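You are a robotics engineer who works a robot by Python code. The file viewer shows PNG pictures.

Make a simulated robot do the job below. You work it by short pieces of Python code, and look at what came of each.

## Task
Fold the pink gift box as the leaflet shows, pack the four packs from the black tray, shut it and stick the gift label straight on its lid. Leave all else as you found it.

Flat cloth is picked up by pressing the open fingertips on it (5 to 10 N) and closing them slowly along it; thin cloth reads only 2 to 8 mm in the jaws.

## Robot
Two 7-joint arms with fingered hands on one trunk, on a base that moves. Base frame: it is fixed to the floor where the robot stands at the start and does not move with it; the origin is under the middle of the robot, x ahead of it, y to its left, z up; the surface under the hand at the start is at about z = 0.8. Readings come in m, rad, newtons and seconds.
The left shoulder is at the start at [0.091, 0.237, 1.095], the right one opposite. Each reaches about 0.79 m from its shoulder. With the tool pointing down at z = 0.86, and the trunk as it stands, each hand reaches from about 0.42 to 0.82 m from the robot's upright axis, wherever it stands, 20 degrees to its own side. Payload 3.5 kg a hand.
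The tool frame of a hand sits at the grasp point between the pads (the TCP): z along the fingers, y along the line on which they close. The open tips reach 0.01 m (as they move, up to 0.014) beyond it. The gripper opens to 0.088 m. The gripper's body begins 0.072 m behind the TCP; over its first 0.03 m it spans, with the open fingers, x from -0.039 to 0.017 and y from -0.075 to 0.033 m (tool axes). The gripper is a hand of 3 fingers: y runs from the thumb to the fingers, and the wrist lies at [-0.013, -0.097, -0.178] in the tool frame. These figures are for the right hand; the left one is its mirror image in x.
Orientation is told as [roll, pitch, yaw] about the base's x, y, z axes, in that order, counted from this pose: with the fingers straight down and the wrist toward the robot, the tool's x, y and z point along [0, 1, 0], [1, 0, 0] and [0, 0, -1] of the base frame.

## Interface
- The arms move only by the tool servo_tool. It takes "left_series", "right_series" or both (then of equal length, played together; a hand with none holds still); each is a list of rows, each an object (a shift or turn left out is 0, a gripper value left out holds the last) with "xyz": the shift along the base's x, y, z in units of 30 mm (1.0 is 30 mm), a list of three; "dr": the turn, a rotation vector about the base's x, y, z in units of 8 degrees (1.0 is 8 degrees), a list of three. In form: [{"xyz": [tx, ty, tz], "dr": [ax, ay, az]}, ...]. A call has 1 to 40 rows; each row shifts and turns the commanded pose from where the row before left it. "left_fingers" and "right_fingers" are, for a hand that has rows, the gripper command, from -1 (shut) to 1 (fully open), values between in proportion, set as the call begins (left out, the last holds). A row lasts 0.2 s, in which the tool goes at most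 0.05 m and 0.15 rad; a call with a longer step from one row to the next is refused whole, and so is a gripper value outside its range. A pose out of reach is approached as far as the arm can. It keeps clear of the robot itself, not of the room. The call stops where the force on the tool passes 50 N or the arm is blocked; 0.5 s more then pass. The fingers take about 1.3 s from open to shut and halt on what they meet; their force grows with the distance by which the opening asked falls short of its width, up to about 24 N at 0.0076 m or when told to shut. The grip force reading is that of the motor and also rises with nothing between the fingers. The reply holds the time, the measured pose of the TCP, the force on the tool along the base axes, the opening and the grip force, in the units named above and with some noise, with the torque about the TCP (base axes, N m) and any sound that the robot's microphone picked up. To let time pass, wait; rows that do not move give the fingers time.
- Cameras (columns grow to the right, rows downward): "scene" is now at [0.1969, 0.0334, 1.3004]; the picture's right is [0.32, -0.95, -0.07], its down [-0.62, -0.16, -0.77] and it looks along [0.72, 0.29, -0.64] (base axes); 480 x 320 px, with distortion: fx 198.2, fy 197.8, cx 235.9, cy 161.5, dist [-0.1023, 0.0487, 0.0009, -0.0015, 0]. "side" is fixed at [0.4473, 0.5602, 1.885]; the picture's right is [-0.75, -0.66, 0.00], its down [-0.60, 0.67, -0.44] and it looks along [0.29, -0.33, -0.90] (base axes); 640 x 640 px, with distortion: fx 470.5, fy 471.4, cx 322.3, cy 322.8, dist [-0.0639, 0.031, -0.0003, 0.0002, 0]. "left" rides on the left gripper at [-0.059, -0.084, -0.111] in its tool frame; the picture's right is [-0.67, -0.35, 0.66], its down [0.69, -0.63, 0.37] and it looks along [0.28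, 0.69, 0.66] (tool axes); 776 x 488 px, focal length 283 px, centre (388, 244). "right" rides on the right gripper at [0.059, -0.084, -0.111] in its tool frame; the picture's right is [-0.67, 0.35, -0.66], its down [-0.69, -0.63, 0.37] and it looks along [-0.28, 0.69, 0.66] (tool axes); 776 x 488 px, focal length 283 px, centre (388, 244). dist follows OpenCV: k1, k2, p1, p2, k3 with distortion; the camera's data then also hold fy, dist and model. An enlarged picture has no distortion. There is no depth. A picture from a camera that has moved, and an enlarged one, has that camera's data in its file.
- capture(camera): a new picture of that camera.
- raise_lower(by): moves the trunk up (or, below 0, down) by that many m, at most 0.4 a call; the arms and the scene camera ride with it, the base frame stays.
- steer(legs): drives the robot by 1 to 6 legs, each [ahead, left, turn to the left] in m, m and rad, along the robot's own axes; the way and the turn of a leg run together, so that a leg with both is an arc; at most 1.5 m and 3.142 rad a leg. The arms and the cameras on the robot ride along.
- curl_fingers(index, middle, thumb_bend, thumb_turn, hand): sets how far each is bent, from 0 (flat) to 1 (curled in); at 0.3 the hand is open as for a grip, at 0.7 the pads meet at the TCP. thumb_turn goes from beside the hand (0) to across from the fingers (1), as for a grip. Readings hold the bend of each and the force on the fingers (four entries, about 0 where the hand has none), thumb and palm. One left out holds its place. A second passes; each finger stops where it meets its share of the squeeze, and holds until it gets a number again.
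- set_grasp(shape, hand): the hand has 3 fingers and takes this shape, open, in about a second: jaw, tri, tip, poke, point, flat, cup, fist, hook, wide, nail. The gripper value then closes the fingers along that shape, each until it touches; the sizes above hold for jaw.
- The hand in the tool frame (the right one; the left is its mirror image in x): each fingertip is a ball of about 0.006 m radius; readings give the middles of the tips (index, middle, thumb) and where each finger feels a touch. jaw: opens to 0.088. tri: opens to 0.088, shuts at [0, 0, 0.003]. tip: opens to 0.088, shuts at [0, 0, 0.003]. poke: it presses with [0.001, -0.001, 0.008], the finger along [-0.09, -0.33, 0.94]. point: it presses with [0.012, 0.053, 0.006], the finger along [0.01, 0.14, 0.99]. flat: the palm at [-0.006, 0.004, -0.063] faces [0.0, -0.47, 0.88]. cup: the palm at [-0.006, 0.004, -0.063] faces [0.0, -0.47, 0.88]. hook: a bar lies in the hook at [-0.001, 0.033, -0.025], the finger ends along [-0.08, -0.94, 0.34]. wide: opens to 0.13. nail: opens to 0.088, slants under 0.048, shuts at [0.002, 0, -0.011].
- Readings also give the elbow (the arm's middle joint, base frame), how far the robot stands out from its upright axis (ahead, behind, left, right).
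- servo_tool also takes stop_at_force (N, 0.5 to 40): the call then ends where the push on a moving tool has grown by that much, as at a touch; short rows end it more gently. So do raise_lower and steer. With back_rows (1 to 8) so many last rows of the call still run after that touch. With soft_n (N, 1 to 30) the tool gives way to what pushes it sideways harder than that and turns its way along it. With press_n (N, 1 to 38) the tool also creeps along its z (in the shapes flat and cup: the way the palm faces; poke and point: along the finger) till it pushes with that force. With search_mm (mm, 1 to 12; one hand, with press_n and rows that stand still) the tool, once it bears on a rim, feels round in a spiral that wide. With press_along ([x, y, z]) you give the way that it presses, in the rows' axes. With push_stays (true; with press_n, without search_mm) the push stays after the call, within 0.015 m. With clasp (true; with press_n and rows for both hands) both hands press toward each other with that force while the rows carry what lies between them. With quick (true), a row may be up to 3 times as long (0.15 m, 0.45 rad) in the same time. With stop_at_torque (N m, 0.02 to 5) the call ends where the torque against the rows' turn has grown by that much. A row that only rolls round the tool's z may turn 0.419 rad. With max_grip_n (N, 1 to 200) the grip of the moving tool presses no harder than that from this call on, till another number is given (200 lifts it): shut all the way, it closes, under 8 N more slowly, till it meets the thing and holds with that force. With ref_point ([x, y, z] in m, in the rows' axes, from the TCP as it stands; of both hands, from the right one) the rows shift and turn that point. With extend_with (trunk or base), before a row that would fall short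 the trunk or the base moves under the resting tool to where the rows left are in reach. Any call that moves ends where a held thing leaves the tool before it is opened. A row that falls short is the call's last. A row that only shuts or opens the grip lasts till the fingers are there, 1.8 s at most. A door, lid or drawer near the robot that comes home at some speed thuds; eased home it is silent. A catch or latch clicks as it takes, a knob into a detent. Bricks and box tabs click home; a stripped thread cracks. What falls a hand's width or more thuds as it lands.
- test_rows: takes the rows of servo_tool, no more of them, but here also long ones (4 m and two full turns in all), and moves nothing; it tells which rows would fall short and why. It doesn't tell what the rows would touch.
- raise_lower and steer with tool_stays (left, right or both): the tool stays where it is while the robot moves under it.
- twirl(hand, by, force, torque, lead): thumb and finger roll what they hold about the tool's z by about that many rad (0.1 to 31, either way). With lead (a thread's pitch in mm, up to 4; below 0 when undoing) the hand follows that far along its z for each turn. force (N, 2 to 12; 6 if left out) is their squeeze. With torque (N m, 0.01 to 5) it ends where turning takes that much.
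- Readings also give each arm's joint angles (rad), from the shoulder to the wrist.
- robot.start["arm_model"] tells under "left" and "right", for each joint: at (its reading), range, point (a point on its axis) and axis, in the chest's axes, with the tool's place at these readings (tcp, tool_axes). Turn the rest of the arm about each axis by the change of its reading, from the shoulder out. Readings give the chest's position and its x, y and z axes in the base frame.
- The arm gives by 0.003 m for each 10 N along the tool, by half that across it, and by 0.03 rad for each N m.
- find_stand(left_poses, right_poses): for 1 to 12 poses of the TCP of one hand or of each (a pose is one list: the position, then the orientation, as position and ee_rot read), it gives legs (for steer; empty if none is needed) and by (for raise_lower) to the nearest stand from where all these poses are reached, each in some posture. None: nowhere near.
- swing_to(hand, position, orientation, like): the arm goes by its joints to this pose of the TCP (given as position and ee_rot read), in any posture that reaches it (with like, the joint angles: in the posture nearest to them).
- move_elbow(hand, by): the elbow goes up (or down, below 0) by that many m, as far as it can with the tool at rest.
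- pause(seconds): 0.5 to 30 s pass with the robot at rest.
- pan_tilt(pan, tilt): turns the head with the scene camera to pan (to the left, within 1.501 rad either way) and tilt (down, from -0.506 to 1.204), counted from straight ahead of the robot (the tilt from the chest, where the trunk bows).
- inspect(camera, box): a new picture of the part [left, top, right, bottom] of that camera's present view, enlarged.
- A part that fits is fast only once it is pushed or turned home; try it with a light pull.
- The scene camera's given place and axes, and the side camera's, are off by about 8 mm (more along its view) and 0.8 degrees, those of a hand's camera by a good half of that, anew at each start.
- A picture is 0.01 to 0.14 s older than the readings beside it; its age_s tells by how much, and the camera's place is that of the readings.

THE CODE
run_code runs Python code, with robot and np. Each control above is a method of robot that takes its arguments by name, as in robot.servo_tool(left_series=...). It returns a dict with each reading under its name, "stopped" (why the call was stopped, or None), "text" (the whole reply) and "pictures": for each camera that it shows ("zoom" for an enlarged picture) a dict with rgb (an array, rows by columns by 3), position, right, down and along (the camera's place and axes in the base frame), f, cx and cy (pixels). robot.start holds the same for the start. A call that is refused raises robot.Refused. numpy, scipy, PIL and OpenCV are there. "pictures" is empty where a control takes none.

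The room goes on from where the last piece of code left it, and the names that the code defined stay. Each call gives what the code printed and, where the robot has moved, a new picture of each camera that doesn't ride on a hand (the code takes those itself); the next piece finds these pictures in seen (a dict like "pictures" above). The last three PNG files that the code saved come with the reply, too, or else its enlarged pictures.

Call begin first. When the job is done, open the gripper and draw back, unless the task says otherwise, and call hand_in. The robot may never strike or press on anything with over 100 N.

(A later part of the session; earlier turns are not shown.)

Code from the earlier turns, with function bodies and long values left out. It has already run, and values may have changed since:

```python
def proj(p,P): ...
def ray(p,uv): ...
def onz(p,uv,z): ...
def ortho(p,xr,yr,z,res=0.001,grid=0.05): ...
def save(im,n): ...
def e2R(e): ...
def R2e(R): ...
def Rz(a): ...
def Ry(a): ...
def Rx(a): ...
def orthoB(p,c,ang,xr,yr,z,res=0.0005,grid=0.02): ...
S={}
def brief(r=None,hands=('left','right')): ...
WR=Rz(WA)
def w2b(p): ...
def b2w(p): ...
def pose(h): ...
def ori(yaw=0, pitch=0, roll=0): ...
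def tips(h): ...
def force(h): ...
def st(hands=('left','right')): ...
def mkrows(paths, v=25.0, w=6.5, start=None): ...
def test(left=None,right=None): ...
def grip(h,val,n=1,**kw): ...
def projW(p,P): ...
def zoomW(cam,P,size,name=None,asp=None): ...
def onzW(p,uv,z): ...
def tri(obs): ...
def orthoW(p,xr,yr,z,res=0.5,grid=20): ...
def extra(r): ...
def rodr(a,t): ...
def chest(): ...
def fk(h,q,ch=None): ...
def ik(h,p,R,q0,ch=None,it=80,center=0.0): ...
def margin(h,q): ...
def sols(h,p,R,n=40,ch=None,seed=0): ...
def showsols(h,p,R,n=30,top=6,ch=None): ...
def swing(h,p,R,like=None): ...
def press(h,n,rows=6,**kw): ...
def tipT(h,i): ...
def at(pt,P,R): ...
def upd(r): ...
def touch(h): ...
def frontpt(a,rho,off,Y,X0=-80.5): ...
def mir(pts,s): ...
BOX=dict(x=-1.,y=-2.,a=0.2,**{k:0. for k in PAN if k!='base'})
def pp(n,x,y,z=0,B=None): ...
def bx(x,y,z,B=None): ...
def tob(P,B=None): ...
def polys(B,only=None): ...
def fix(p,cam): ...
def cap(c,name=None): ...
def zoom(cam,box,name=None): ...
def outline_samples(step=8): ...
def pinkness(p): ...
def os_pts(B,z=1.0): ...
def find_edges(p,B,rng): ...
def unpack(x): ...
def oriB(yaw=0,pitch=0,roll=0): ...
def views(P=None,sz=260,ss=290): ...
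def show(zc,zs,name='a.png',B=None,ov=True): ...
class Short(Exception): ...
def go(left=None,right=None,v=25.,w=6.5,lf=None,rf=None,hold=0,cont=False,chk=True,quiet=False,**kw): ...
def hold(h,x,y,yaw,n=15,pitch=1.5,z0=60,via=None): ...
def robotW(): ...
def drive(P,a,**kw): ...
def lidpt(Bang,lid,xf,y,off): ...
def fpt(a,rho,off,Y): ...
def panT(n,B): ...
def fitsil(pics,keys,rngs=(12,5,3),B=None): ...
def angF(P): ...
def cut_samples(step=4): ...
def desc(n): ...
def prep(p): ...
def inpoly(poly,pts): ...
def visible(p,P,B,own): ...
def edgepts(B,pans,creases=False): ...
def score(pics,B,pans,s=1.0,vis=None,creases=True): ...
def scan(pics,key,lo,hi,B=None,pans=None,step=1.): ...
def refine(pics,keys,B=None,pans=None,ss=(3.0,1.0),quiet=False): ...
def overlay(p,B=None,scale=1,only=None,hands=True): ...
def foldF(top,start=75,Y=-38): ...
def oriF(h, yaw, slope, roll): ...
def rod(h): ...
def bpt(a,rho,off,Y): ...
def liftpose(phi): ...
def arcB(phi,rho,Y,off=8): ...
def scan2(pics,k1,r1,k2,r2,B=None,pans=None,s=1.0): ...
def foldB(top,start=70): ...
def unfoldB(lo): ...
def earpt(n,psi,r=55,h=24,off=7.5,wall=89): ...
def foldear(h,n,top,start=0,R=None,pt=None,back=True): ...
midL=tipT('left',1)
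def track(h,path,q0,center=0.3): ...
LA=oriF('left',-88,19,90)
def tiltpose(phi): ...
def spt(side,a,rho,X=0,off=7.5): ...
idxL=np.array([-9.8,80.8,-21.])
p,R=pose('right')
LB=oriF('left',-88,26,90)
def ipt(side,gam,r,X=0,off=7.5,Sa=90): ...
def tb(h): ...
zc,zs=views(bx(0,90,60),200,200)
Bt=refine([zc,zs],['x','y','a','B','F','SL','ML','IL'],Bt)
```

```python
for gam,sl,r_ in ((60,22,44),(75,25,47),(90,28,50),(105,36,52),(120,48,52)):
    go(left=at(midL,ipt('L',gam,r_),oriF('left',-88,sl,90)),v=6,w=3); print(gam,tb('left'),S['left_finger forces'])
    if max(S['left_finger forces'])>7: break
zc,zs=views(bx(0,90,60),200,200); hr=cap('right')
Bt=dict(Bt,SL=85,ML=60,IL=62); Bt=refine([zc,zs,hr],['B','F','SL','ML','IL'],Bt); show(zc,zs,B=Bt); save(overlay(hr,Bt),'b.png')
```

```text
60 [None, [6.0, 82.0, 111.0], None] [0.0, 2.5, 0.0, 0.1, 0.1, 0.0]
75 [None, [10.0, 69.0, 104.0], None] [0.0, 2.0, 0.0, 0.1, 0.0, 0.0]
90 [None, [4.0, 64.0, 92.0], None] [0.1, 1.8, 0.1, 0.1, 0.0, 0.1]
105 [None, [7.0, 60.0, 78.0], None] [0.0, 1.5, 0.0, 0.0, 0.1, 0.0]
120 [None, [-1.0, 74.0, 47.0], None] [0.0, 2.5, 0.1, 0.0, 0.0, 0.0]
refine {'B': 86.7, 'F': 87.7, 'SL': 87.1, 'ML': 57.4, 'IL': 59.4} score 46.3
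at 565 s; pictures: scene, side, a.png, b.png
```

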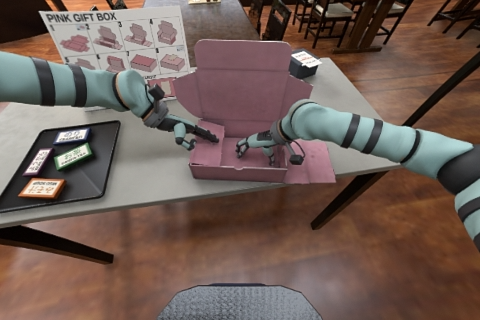

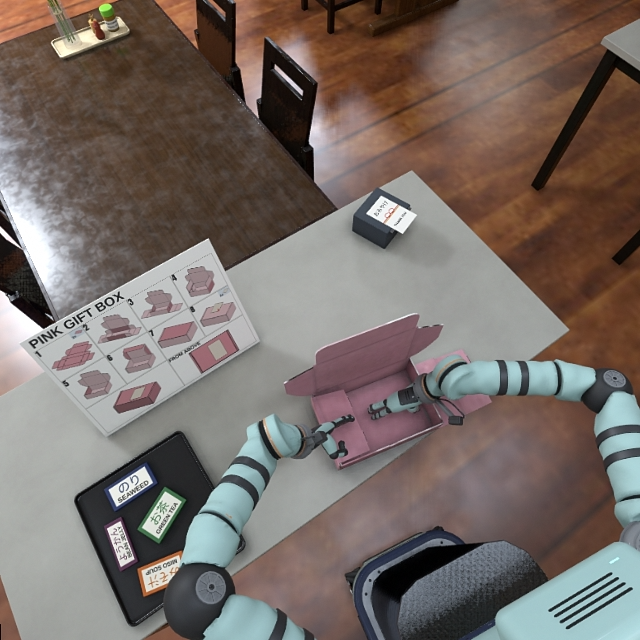

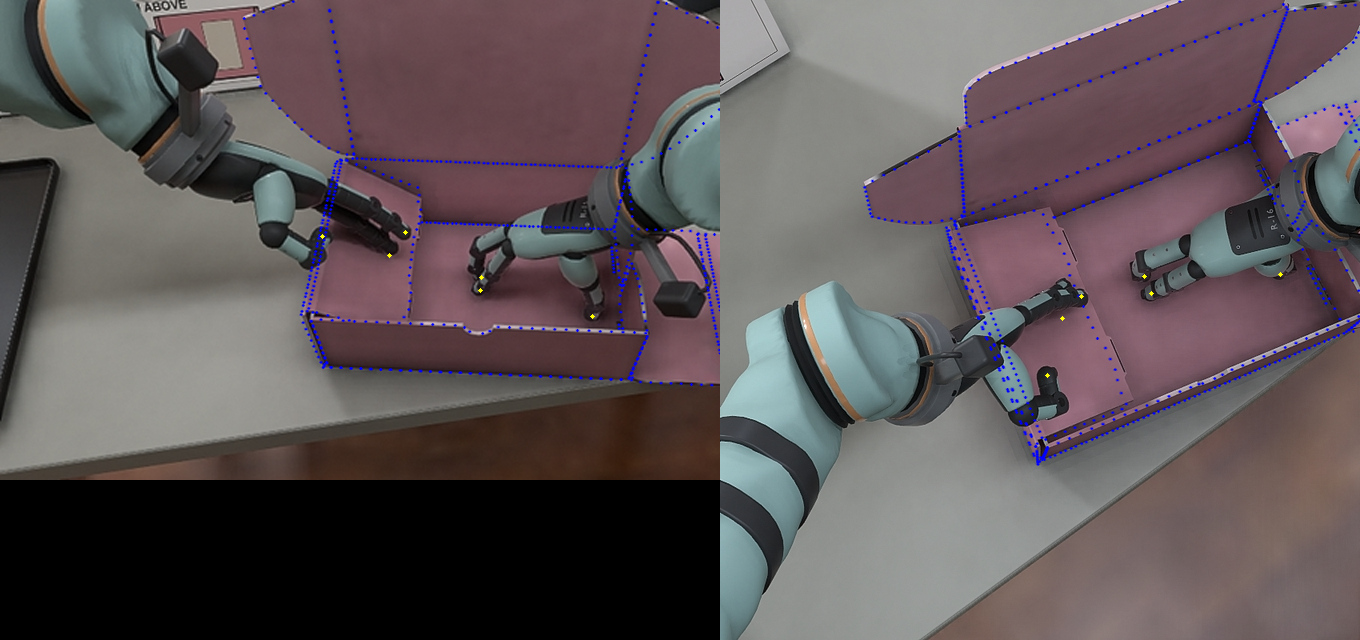

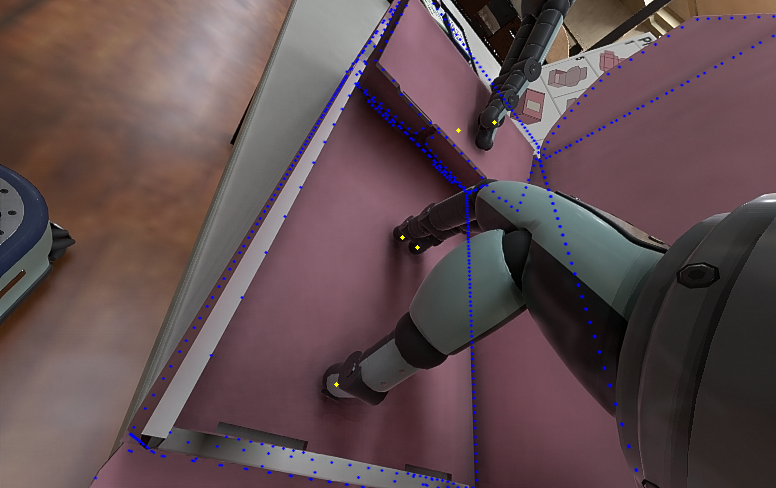

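```python
go(left=[at(midL,bx(0,72,90),oriF('left',-88,40,90)),at(midL,bx(0,95,135),oriF('left',-88,32,90)),at(midL,bx(-5,120,185),oriF('left',-85,30,45)),(bx(-10,170,200),oriB(-88,10))],v=15)
upd(robot.set_grasp(shape='jaw',hand='left')); st('left')
zc,zs=views(bx(0,90,60),200,200); hr=cap('right')
best=[]
for s_ in range(50,90,3):
    for g_ in range(50,115,4): best.append((score([zc,zs,hr],dict(BOX,SL=s_,ML=g_/2,IL=g_/2),['SL','ML','IL']),s_,g_))
best.sort(reverse=True); print(best[:3])
Bt=dict(BOX,SL=best[0][1],ML=best[0][2]/2,IL=best[0][2]/2); BOX.update(refine([zc,zs,hr],['x','y','a','B','F','SL','ML','IL'],Bt)); show(zc,zs); save(overlay(hr),'b.png')
```

```text
t 572.6 stopped: None
  left jaw p [-95.4 139.3 201.2] rpy [ -0.   -9.9 -79.5] F [-0.8  0.2 -0.7] w 0.0816 ff [0.0, 0.1, 0.0, 0.0, 0.0, 0.0]
     tips [[-92.0, 89.6, 207.7], [-76.9, 90.4, 207.3], [-105.0, 184.4, 191.6]]
[(np.float64(0.9121425794727464), 68, 86), (np.float64(0.787345358187753), 68, 82), (np.float64(0.7844969808833357), 68, 90)]
refine {'x': -61.7, 'y': -25.8, 'a': 8.2, 'B': 86.6, 'F': 87.9, 'SL': 69.2, 'ML': 42.3, 'IL': 42.3} score 56.3
at 573 s; pictures: scene, side, a.png, b.png
```

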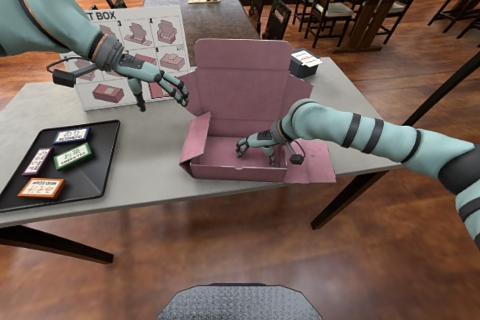

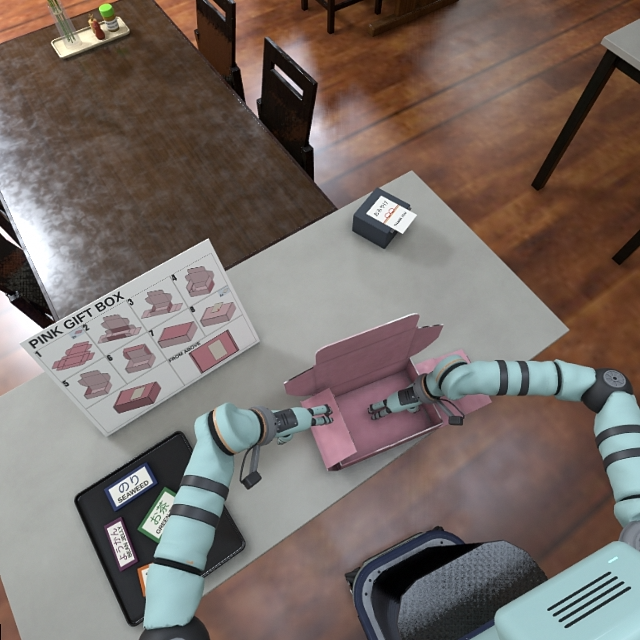

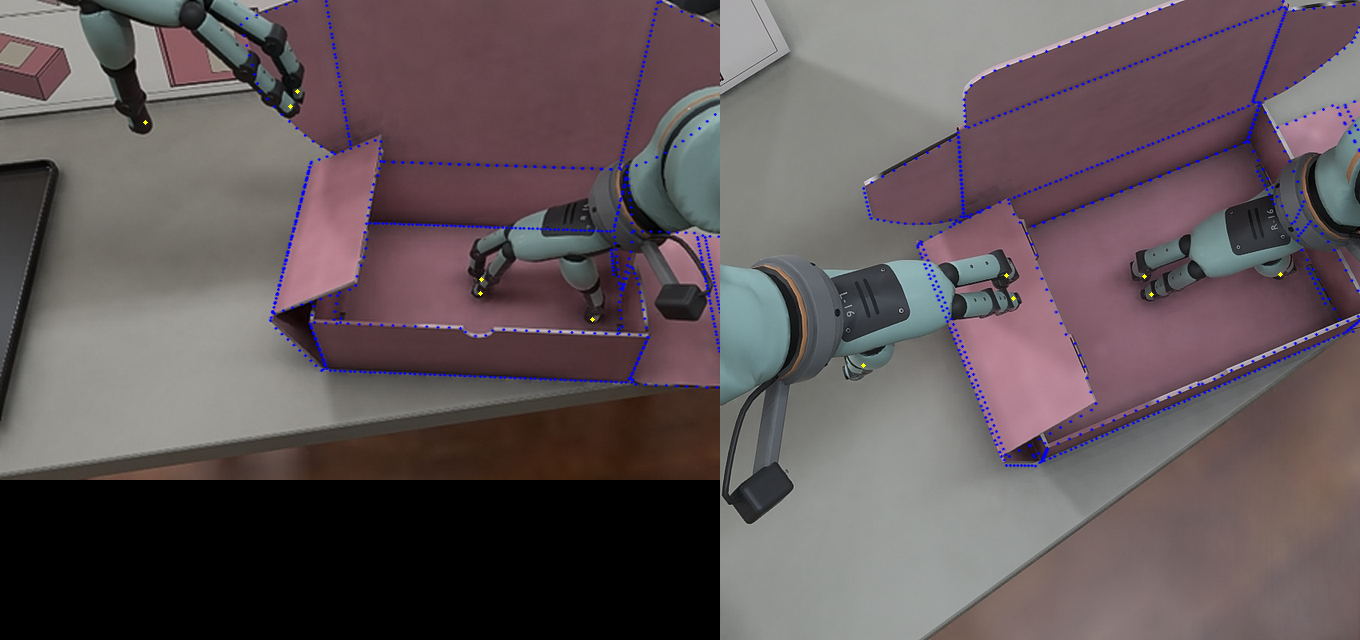

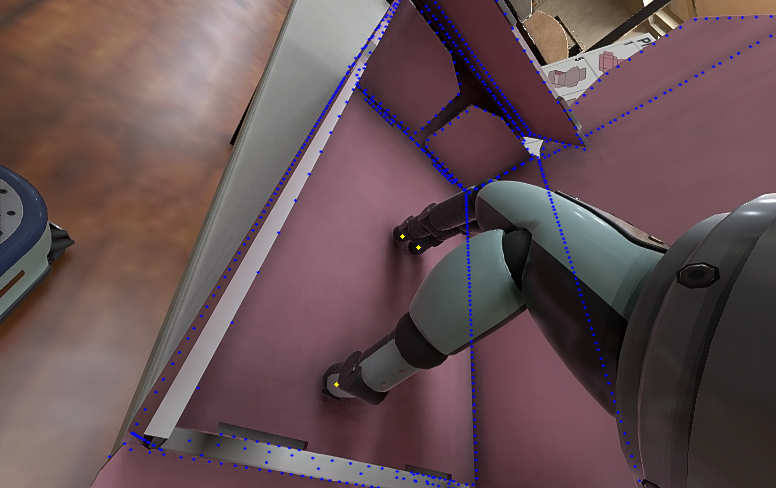

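```python
def straddle(side,T,Fp,X=0):
    # T, Fp: (|Y|, z) of thumb and finger centres; returns pose and gripper value
    s=1 if side=='L' else -1
    d=np.hypot(T[0]-Fp[0],T[1]-Fp[1]); pit=np.degrees(np.arctan2(Fp[1]-T[1],T[0]-Fp[0]))
    R=oriB(-90*s,pit); M=bx(X,s*(T[0]+Fp[0])/2,(T[1]+Fp[1])/2)
    return at([0,0,3.],M,R),float(np.clip((d-12.5)/44-1,-1,1))
def fyz(side,gam,r,off=7.):
    q=tob(ipt(side,gam,r,off=off)); return abs(q[1]),q[2]
def roll_steps(side,steps):
    h='left' if side=='L' else 'right'
    for T,Fp in steps:
        P,gv=straddle(side,T,Fp)
        go(**{h:P,h[0]+'f':gv},v=5,w=3,hold=1)
        print(np.round(T),np.round(Fp),round(gv,2),'w',S[h+'_gripper_width'],S[h+'_finger forces'],[tob(t).round(0).tolist() for t in tips(h)],force(h).round(1))
        if max(S[h+'_finger forces'])>14: print('high force'); break
P,gv=straddle('L',(165,48),(90,114))
go(left=[(P[0]+bx(0,25,50)-bx(0,0,0),P[1]),P],lf=1,v=15)
roll_steps('L',[((150,53),(82,106)),((140,57),(74,97)),((132,58),fyz('L',88,50)),((131,56),fyz('L',105,50)),((131,52),fyz('L',120,48)),((131,48),fyz('L',135,45))])
zc,zs=views(bx(0,90,60),200,200); show(zc,zs,ov=False); cap('right','b.png')
```

```text
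[150  53] [ 82 106] 0.68 w 0.0717 [0.1, 0.1, 0.0, 0.0, 0.0, 0.0] [[-7.0, 82.0, 106.0], [8.0, 81.0, 107.0], [-2.0, 149.0, 54.0]] [-0.7 -0.1  0.8]
[140  57] [74 97] 0.47 w 0.0652 [0.1, 0.3, 0.0, 0.0, 0.1, 0.0] [[-4.0, 74.0, 96.0], [12.0, 74.0, 95.0], [1.0, 143.0, 55.0]] [-0.   0.4 -0.5]
[132  58] [69. 89.] 0.31 w 0.0607 [0.1, 0.5, 0.0, 0.0, 0.0, 0.0] [[-5.0, 68.0, 89.0], [9.0, 69.0, 89.0], [1.0, 133.0, 59.0]] [-1.   0.3  0. ]
[131  56] [68. 73.] 0.2 w 0.0403 [0.0, 0.9, 0.0, 0.0, 1.4, 0.1] [[-6.0, 77.0, 72.0], [8.0, 75.0, 73.0], [-1.0, 128.0, 59.0]] [-0.   1.3  1.7]
[131  52] [72. 61.] 0.06 w 0.0463 [0.4, 1.1, 0.1, 0.1, 0.1, 0.0] [[-4.0, 73.0, 58.0], [10.0, 73.0, 60.0], [1.0, 131.0, 52.0]] [0.8 0.1 2. ]
[131  48] [80. 51.] -0.13 w 0.0362 [2.0, 0.1, 0.0, 0.1, 0.1, 0.0] [[-6.0, 80.0, 49.0], [9.0, 79.0, 51.0], [-1.0, 129.0, 47.0]] [ 0.3 -0.6  1.3]
at 588 s; pictures: scene, side, a.png, b.png
```

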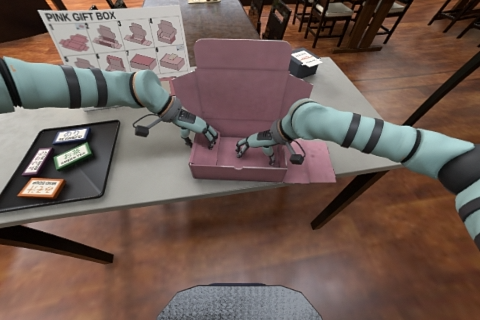

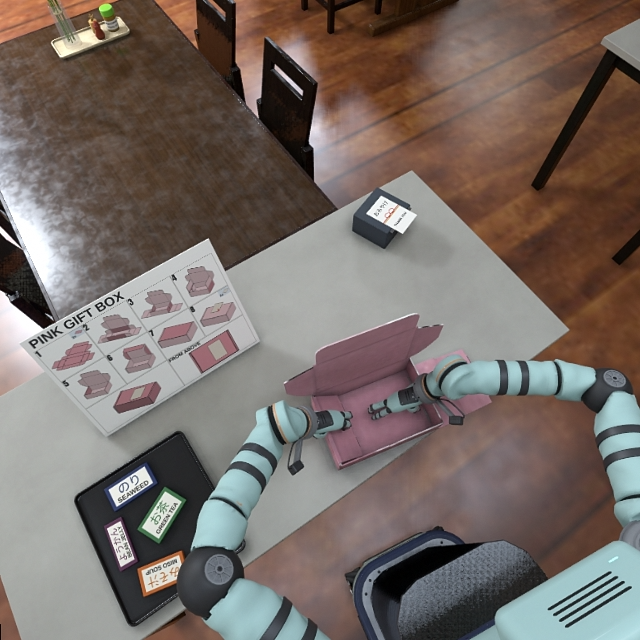

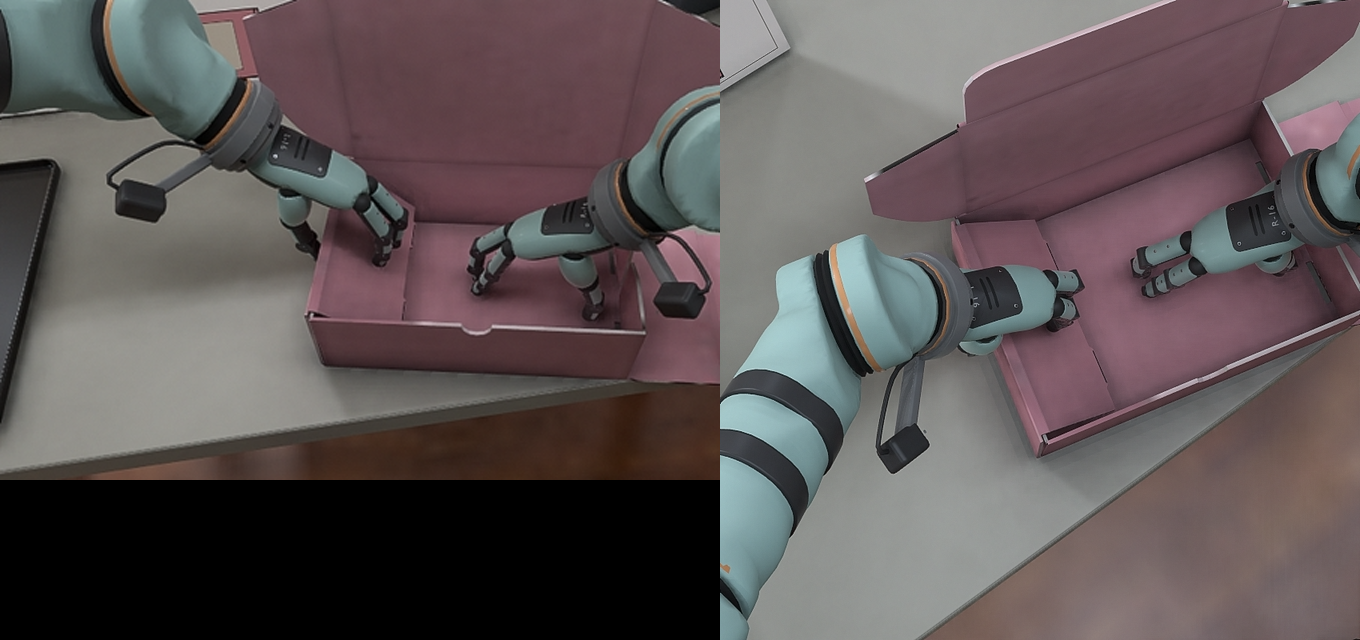

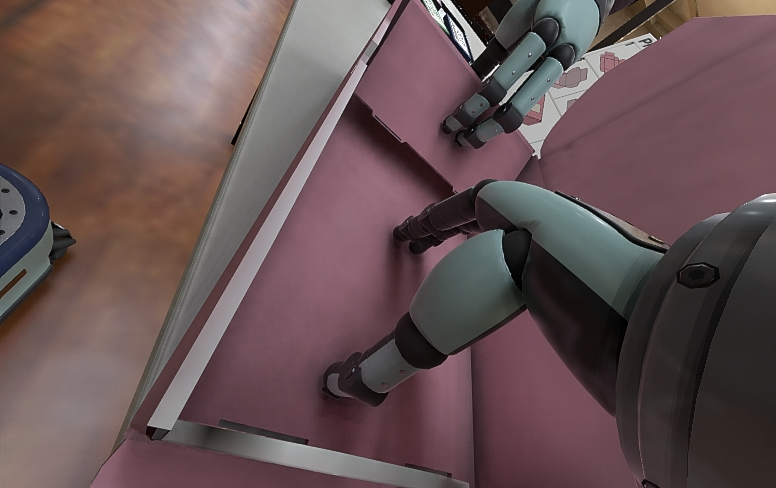

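```python
roll_steps('L',[((131,44),fyz('L',150,42)),((131,41),fyz('L',162,41)),((131,38),fyz('L',172,40)),((131,36),fyz('L',181,40))])
zc,zs=views(bx(0,90,60),200,200); show(zc,zs,ov=False); zoomW('right',bx(0,116,10),260,'b.png')
```

```text
[131  44] [90. 44.] -0.35 w 0.0297 [2.3, 1.2, 0.1, 0.0, 0.7, 0.0] [[-5.0, 89.0, 43.0], [9.0, 88.0, 44.0], [0.0, 128.0, 45.0]] [-0.1 -3.9  1.1]
[131  41] [97. 39.] -0.52 w 0.0225 [5.3, 2.8, 0.0, 0.1, 8.4, 0.0] [[-4.0, 99.0, 40.0], [10.0, 98.0, 41.0], [-0.0, 128.0, 44.0]] [-0.9  0.7  3.4]
[131  38] [104.  37.] -0.67 w 0.0196 [13.5, 8.2, 0.0, 0.1, 16.7, 0.1] [[-5.0, 100.0, 40.0], [10.0, 98.0, 40.0], [-0.0, 128.0, 43.0]] [ 1.8 -3.  10.1]
high force
at 595 s; pictures: scene, side, a.png, b.png
```

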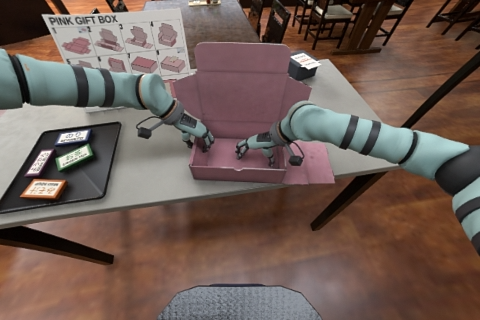

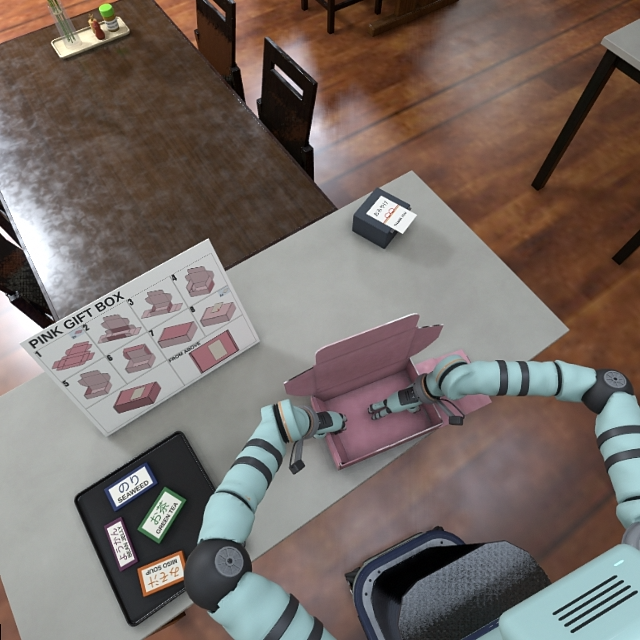

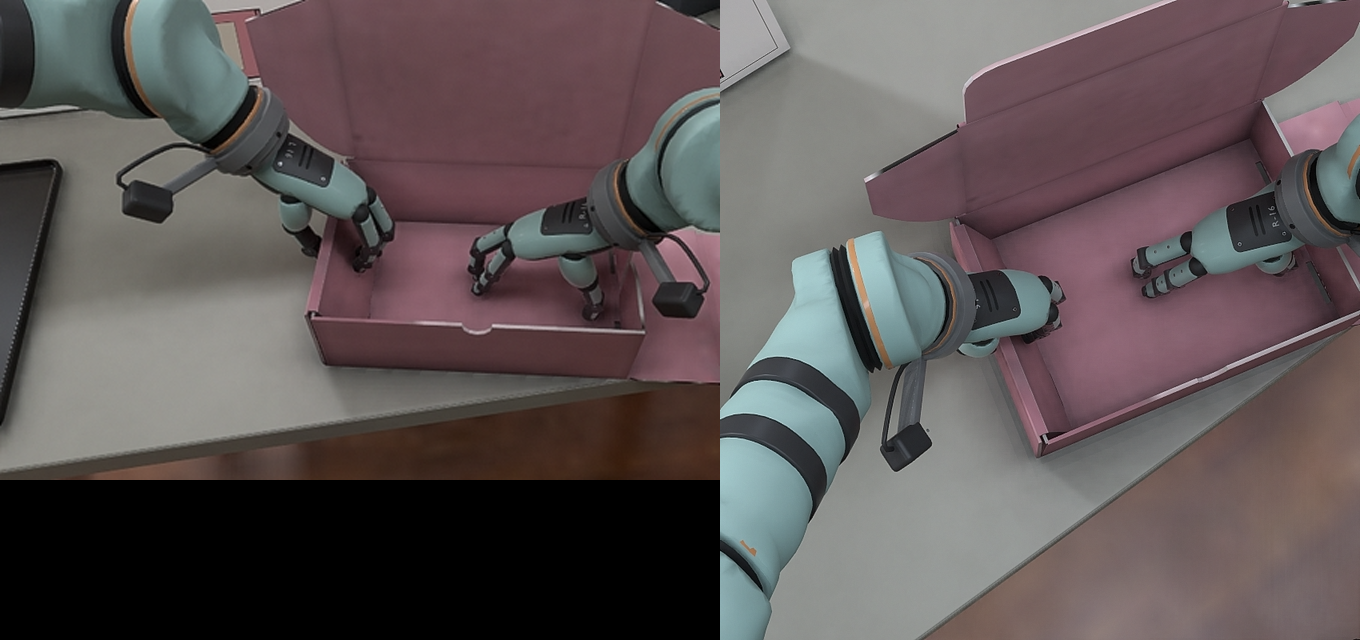

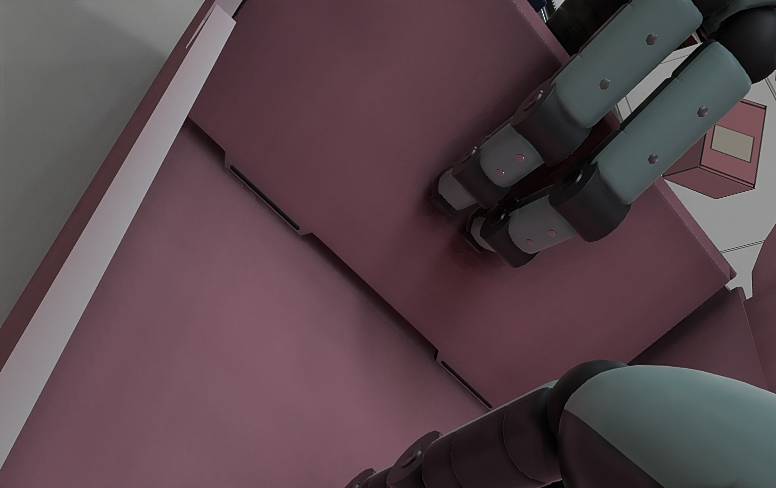

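```python
def rel(h,d,R=None,v=3,**kw):
    # shift (box frame, mm) from the commanded pose
    D=Rz(BOX['a'])@np.array(d,float); n=max(1,int(np.ceil(np.linalg.norm(D)/v)))
    rows=[{'xyz':(WR@D/n/30).tolist()}]*n+[{'xyz':[0,0,0]}]*kw.pop('hold',1)
    r=upd(robot.servo_tool(**{h+'_series':rows},**kw))
    if r['stopped']: print('STOP',r['stopped'][:100])
    return r
def rep(h): print('w',S[h+'_gripper_width'],S[h+'_finger forces'],[tob(t).round(1).tolist() for t in tips(h)],'F',(Rz(BOX['a']).T@force(h)).round(1))
rel('left',[0,0,3]); rep('left')
rel('left',[0,1,2]); rep('left')
rel('left',[0,2,0],left_fingers=-1,hold=3); rep('left')
zoomW('right',bx(0,116,10),260,'b.png')
```

```text
w 0.0189 [9.8, 6.4, 0.0, 0.1, 12.7, 0.0] [[-4.8, 100.3, 40.5], [8.7, 99.0, 41.1], [-0.0, 129.1, 43.5]] F [ 2.2 -3.4  7.1]
w 0.0192 [9.4, 6.2, 0.0, 0.0, 10.7, 0.1] [[-4.8, 100.8, 41.0], [8.7, 99.4, 41.5], [-0.0, 129.5, 44.1]] F [ 0.2 -5.1  2.4]
w 0.018 [15.8, 9.8, 0.0, 0.0, 17.5, 0.1] [[-4.9, 99.7, 39.9], [9.0, 99.0, 39.5], [0.0, 127.3, 43.5]] F [ 1.4 -8.3  2.2]
at 600 s; pictures: scene, side, b.png
```

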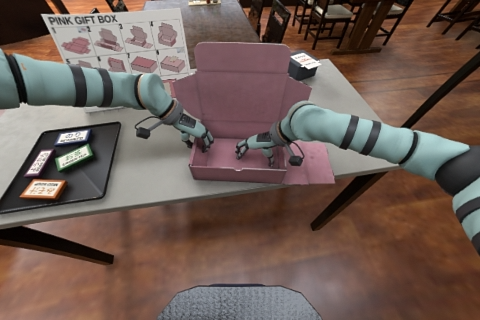

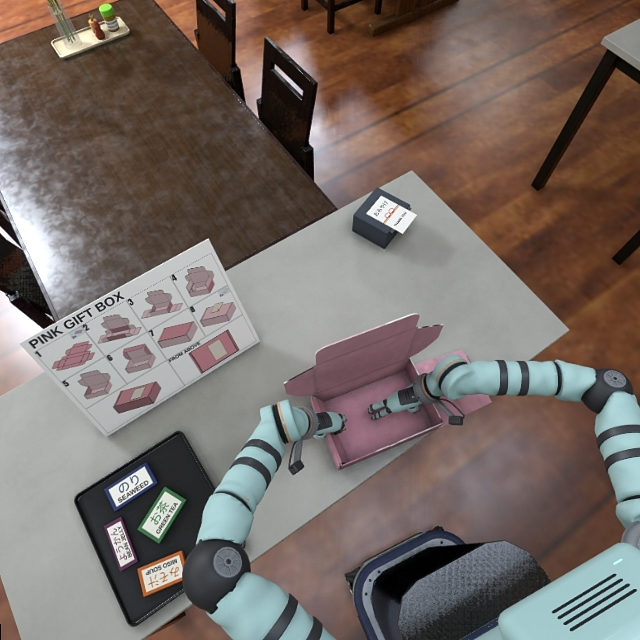

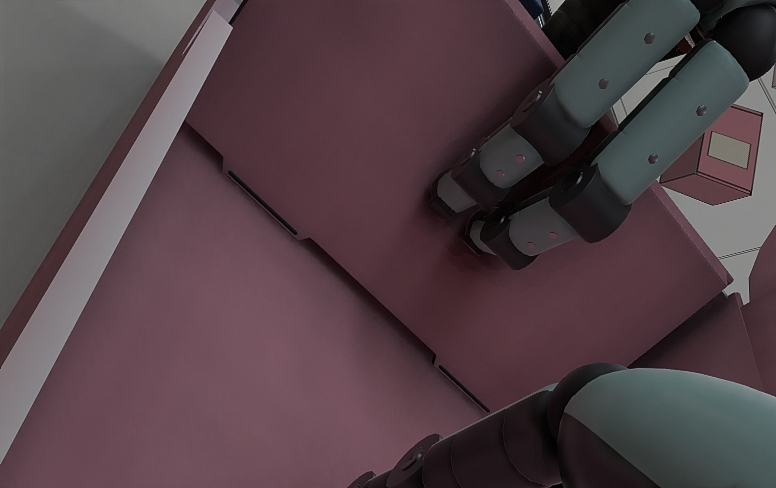

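```python
zr_=zoomW('right',bx(0,116,10),260)
zc,zs=views(bx(0,100,40),110,110)
best=[]
for s_ in np.arange(86,94,1.):
    for g_ in np.arange(150,176,1.): best.append((score([zr_,zs,zc],dict(BOX,SL=s_,ML=g_/2,IL=g_/2),['SL','ML','IL']),s_,g_))
best.sort(reverse=True); print(best[:4])
Bt=dict(BOX,SL=best[0][1],ML=best[0][2]/2,IL=best[0][2]/2); Bt=refine([zc,zs,zr_],['x','y','a','B','F','SL','ML','IL'],Bt)
print(tob(pp('IL',42,277.5,0,Bt)),tob(pp('IL',0,204,0,Bt)))
show(zc,zs,B=Bt); zz=zoomW('right',pp('IL',-42,277.5,0,Bt),130,'b.png'); save(overlay(zr_,Bt),'c.png')
```

```text
[(np.float64(0.473917726567033), np.float64(90.0), np.float64(161.0)), (np.float64(0.44900282654397217), np.float64(90.0), np.float64(162.0)), (np.float64(0.4477271506984114), np.float64(90.0), np.float64(160.0)), (np.float64(0.43431058910163806), np.float64(90.0), np.float64(159.0))]
refine {'x': -61.7, 'y': -26.0, 'a': 7.6, 'B': 88.0, 'F': 86.8, 'SL': 90.1, 'ML': 80.8, 'IL': 80.1} score 19.8
[42.958 91.985  6.668] [  1.2   116.34   76.162]
at 604 s; pictures: a.png, b.png, c.png
```

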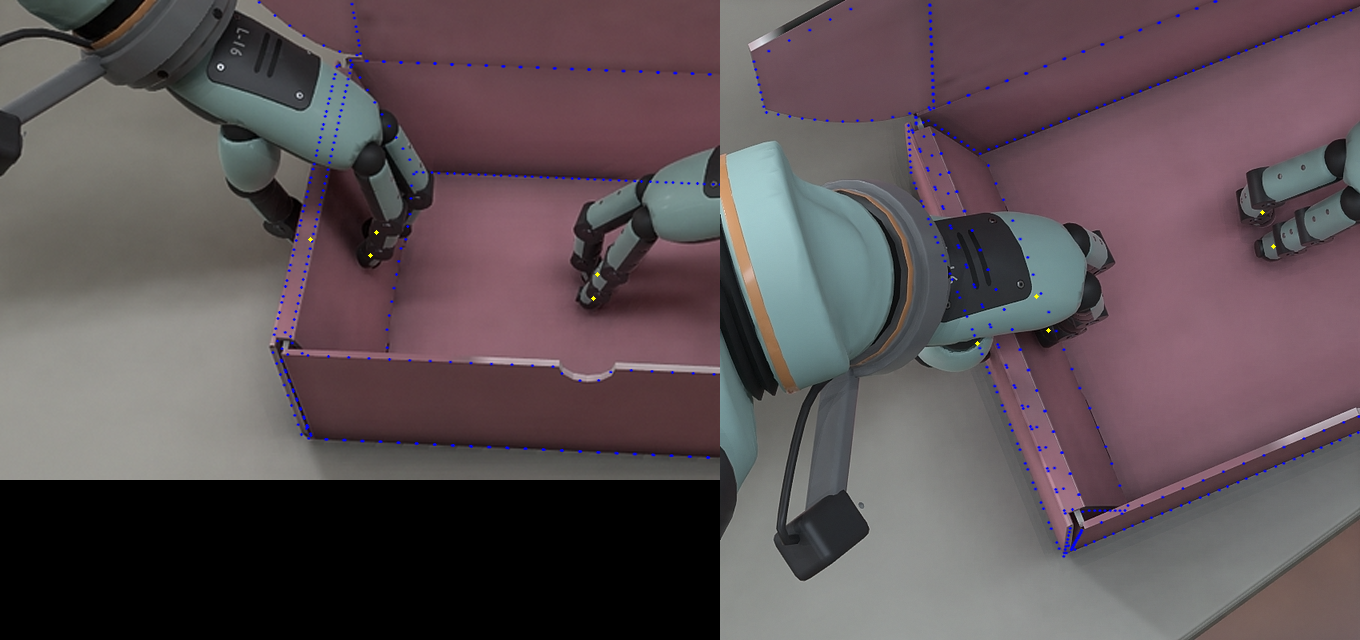

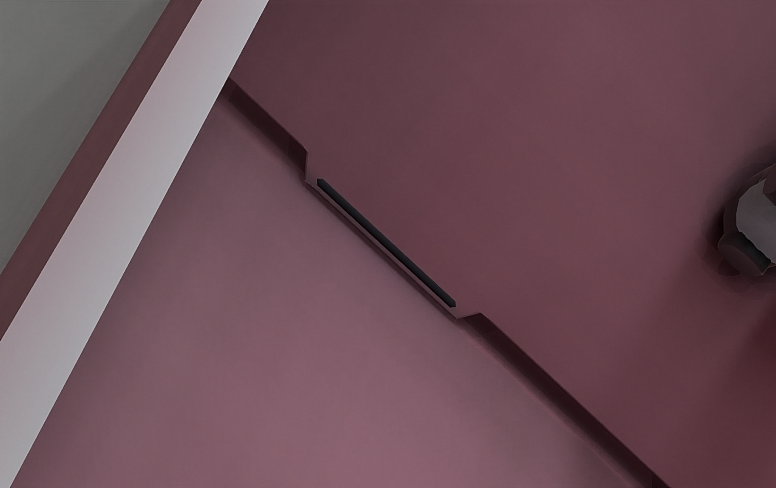

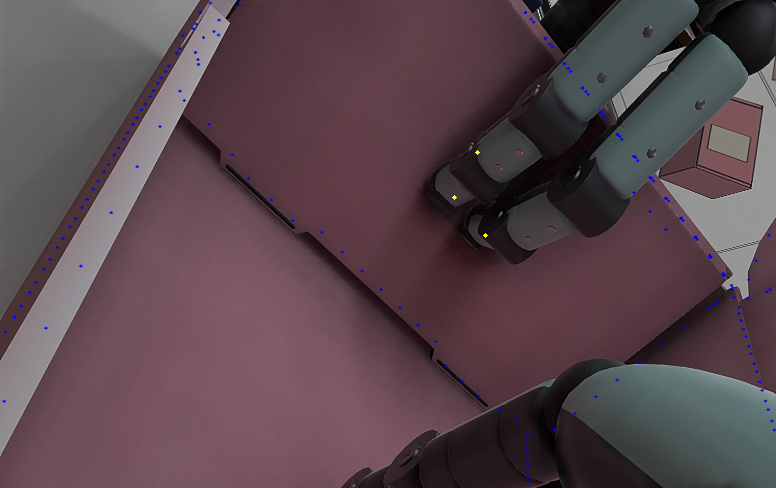

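```python
BOX.update(x=Bt['x'],y=Bt['y'],a=Bt['a'],B=Bt['B'],F=Bt['F'])
P,gv=straddle('L',(132,43),(92,41)); go(left=P,lf=gv,v=4,hold=2); rep('left')
P,gv=straddle('L',(132,20),(85,20)); go(left=P,lf=gv,v=4,hold=1); rep('left'); print(tb('left'))
roll_steps('L',[((130,20),(90,20))])
rel('left',[0,3,0],left_fingers=-1,hold=3); rep('left')
zoomW('right',bx(0,116,10),260,'b.png')
```

```text
w 0.0291 [0.6, 0.2, 0.1, 0.1, 0.0, 0.0] [[-7.0, 92.9, 40.5], [7.1, 92.8, 40.1], [-1.0, 131.3, 44.9]] F [-0.9 -1.1  0.1]
w 0.0381 [0.7, 0.2, 0.0, 0.0, 0.0, 0.0] [[-4.2, 82.3, 21.4], [10.5, 83.3, 21.8], [1.4, 132.9, 21.8]] F [ 0.3 -1.   0.9]
[[-5.0, 88.0, 20.0], None, None]
[130  20] [90 20] -0.38 w 0.0287 [6.6, 1.6, 0.0, 0.0, 11.6, 0.0] [[-7.0, 91.0, 18.0], [8.0, 91.0, 19.0], [-1.0, 127.0, 20.0]] [-0.5  3.5  0.2]
w 0.0191 [10.5, 4.5, 0.2, 0.0, 19.0, 0.0] [[-5.4, 101.4, 19.0], [9.6, 99.8, 19.1], [-1.0, 128.6, 18.8]] F [0.8 3.5 0.4]
at 612 s; pictures: scene, side, b.png
```

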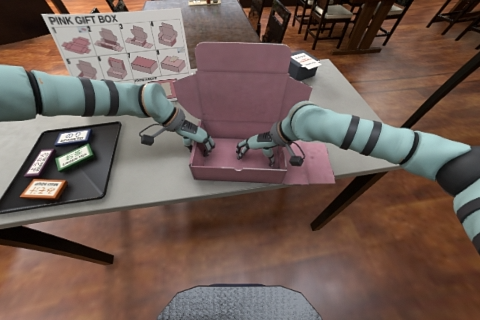

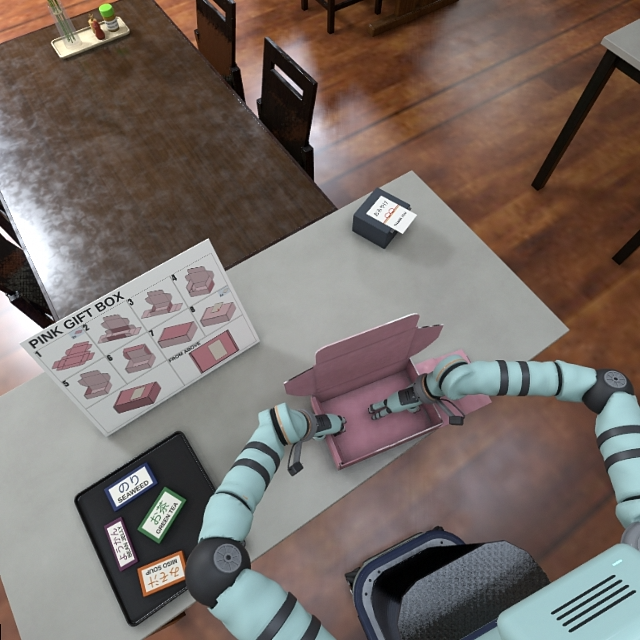

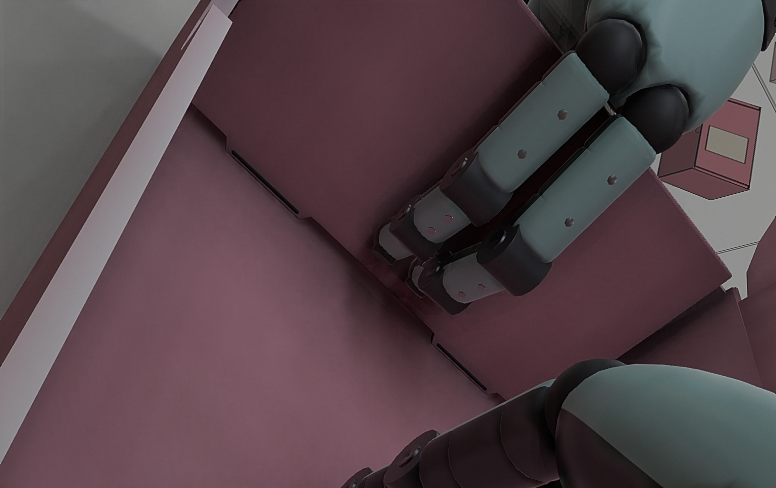

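```python
for i in range(5):
    r=rel('left',[0,2,0],hold=2); rep('left'); print('   right',S['right_finger forces'],(Rz(BOX['a']).T@force('right')).round(1))
    if S['left_gripper_width']<0.0105 or (Rz(BOX['a']).T@force('left'))[1]<-11: break
zoomW('right',bx(0,116,10),260,'b.png')
```

```text
w 0.017 [8.5, 3.9, 0.0, 0.0, 17.2, 0.0] [[-4.6, 103.6, 19.2], [9.3, 104.2, 20.4], [-1.0, 127.5, 20.5]] F [0.5 4.4 0.1]
   right [0.0, 10.6, 0.0, 0.0, 11.4, 0.0] [-0.5 -3.3 23.2]
w 0.0117 [9.0, 4.6, 0.0, 0.0, 19.4, 0.0] [[-5.0, 111.3, 18.1], [7.5, 111.1, 19.7], [-1.5, 127.9, 19.3]] F [0.1 5.9 0.3]
   right [0.0, 10.9, 0.1, 0.0, 11.2, 0.0] [-0.5 -4.6 22.8]
w 0.0109 [10.6, 5.8, 0.1, 0.0, 18.3, 0.0] [[-3.8, 111.6, 19.2], [8.2, 109.8, 20.8], [-0.3, 128.1, 20.4]] F [-1.4  1.2  0.6]
   right [0.0, 11.1, 0.0, 0.1, 11.3, 0.0] [-1.1 -3.6 22.6]
w 0.0109 [12.2, 7.2, 0.0, 0.1, 17.7, 0.0] [[-2.5, 110.6, 18.2], [7.9, 110.8, 18.9], [0.6, 126.6, 19.2]] F [ 0.3 -1.8  0.2]
   right [0.1, 10.5, 0.0, 0.1, 12.2, 0.0] [-0.8 -2.6 22.8]
w 0.0107 [13.3, 7.4, 0.0, 0.0, 16.3, 0.0] [[-7.1, 111.8, 18.5], [9.2, 111.0, 20.3], [-0.1, 128.1, 19.9]] F [ 2.9 -4.6 -0.4]
   right [0.0, 10.4, 0.1, 0.0, 12.6, 0.0] [-1.3 -2.6 23.1]
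at 619 s; pictures: scene, side, b.png
```

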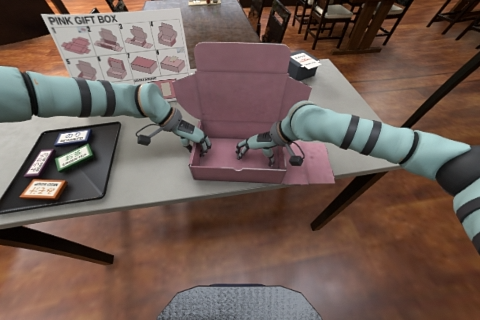

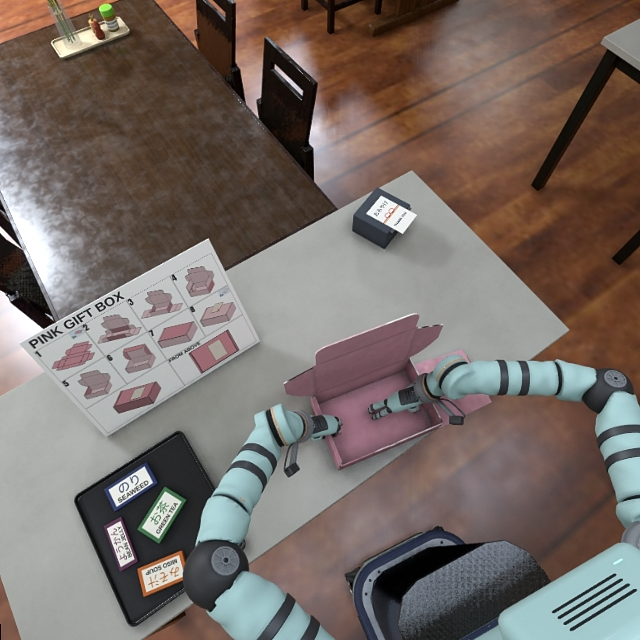

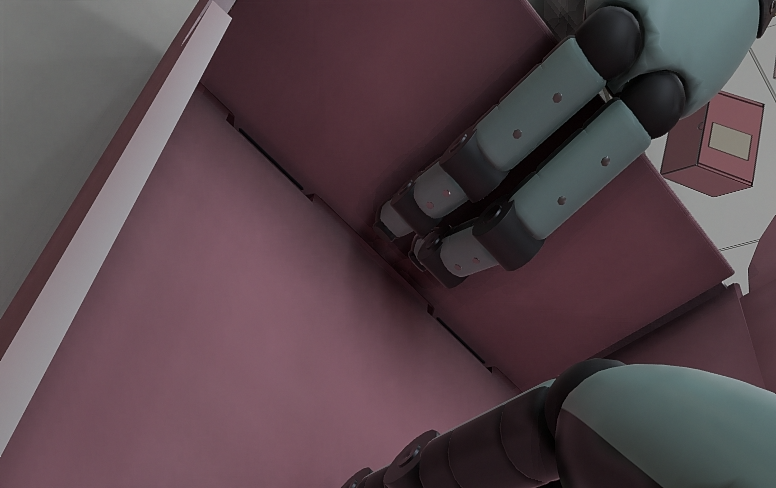

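```python
print([k for k in S.keys()])
rel('left',[0,-3,0]); rep('left')
grip('left',-0.3); rep('left'); print(S['text'][-300:])
p,R=pose('left'); go(left=[(p+[0,0,85],R),(bx(-10,230,170),oriB(-80))])
zr_=zoomW('right',bx(0,116,10),330,'b.png')
zc,zs=views(bx(0,60,40),200,200)
BOX.update(refine([zc,zs,zr_],['x','y','a','B','F','SL','ML','IL'],dict(BOX,SL=90,ML=90,IL=90))); show(zc,zs)
```

```text
['stopped', 'text', 'time', 'left_position', 'left_ee_rot', 'left_wrist_force', 'left_ft_torque', 'left_gripper_width', 'left_gripper_force', 'left_shape', 'left_bend', 'left_finger forces', 'left_fingertips', 'left_joint angles', 'left_elbow', 'right_position', 'right_ee_rot', 'right_wrist_force', 'right_ft_torque', 'right_gripper_width', 'right_gripper_force', 'right_shape', 'right_bend', 'right_finger forces', 'right_fingertips', 'right_joint angles', 'right_elbow', 'trunk travel left (down, up)', 'robot x, y, heading', 'stands out', 'chest position', 'chest axes', 'head pan, tilt', "left joints allow a turn about the tool's z of", "right joints allow a turn about the tool's z of", 'right hand out of reach, approached as far as the arm can', 'stopped in row 11 (left hand)', 'left_mean force', 'left_touch', 'right_mean force', 'right_still pressing with', 'right_touch']
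w 0.0115 [10.1, 7.2, 0.1, 0.0, 18.8, 0.0] [[-4.5, 112.0, 19.2], [9.5, 111.0, 19.7], [0.0, 128.2, 19.8]] F [-1.1  1.5 -0.6]
  >> {'heard': 'click, click'}
w 0.03 [0.1, 0.0, 0.1, 0.1, 0.1, 0.0] [[-5.9, 99.5, 18.8], [9.2, 99.3, 18.5], [-0.2, 142.0, 18.9]] F [-0.7 -0.6  0.6]
(down, up): [-0.175, 0.279]
robot x, y, heading: [0.0641, 0.4855, -0.413]
stands out: [0.607, 0.257, 0.45, 0.451]
chest position: [0.0918, 0.4725, 1.0981]
chest axes: [[0.8976, -0.3914, -0.2028], [0.3997, 0.9167, -0.0001], [0.1859, -0.081, 0.9792]]
head pan, tilt: [-0.002, 0.752]
heard: click, click
refine {'x': -62.0, 'y': -25.8, 'a': 8.2, 'B': 86.5, 'F': 87.9, 'SL': 90.1, 'ML': 89.9, 'IL': 90.0} score 48.1
at 628 s; pictures: scene, side, b.png, a.png
```

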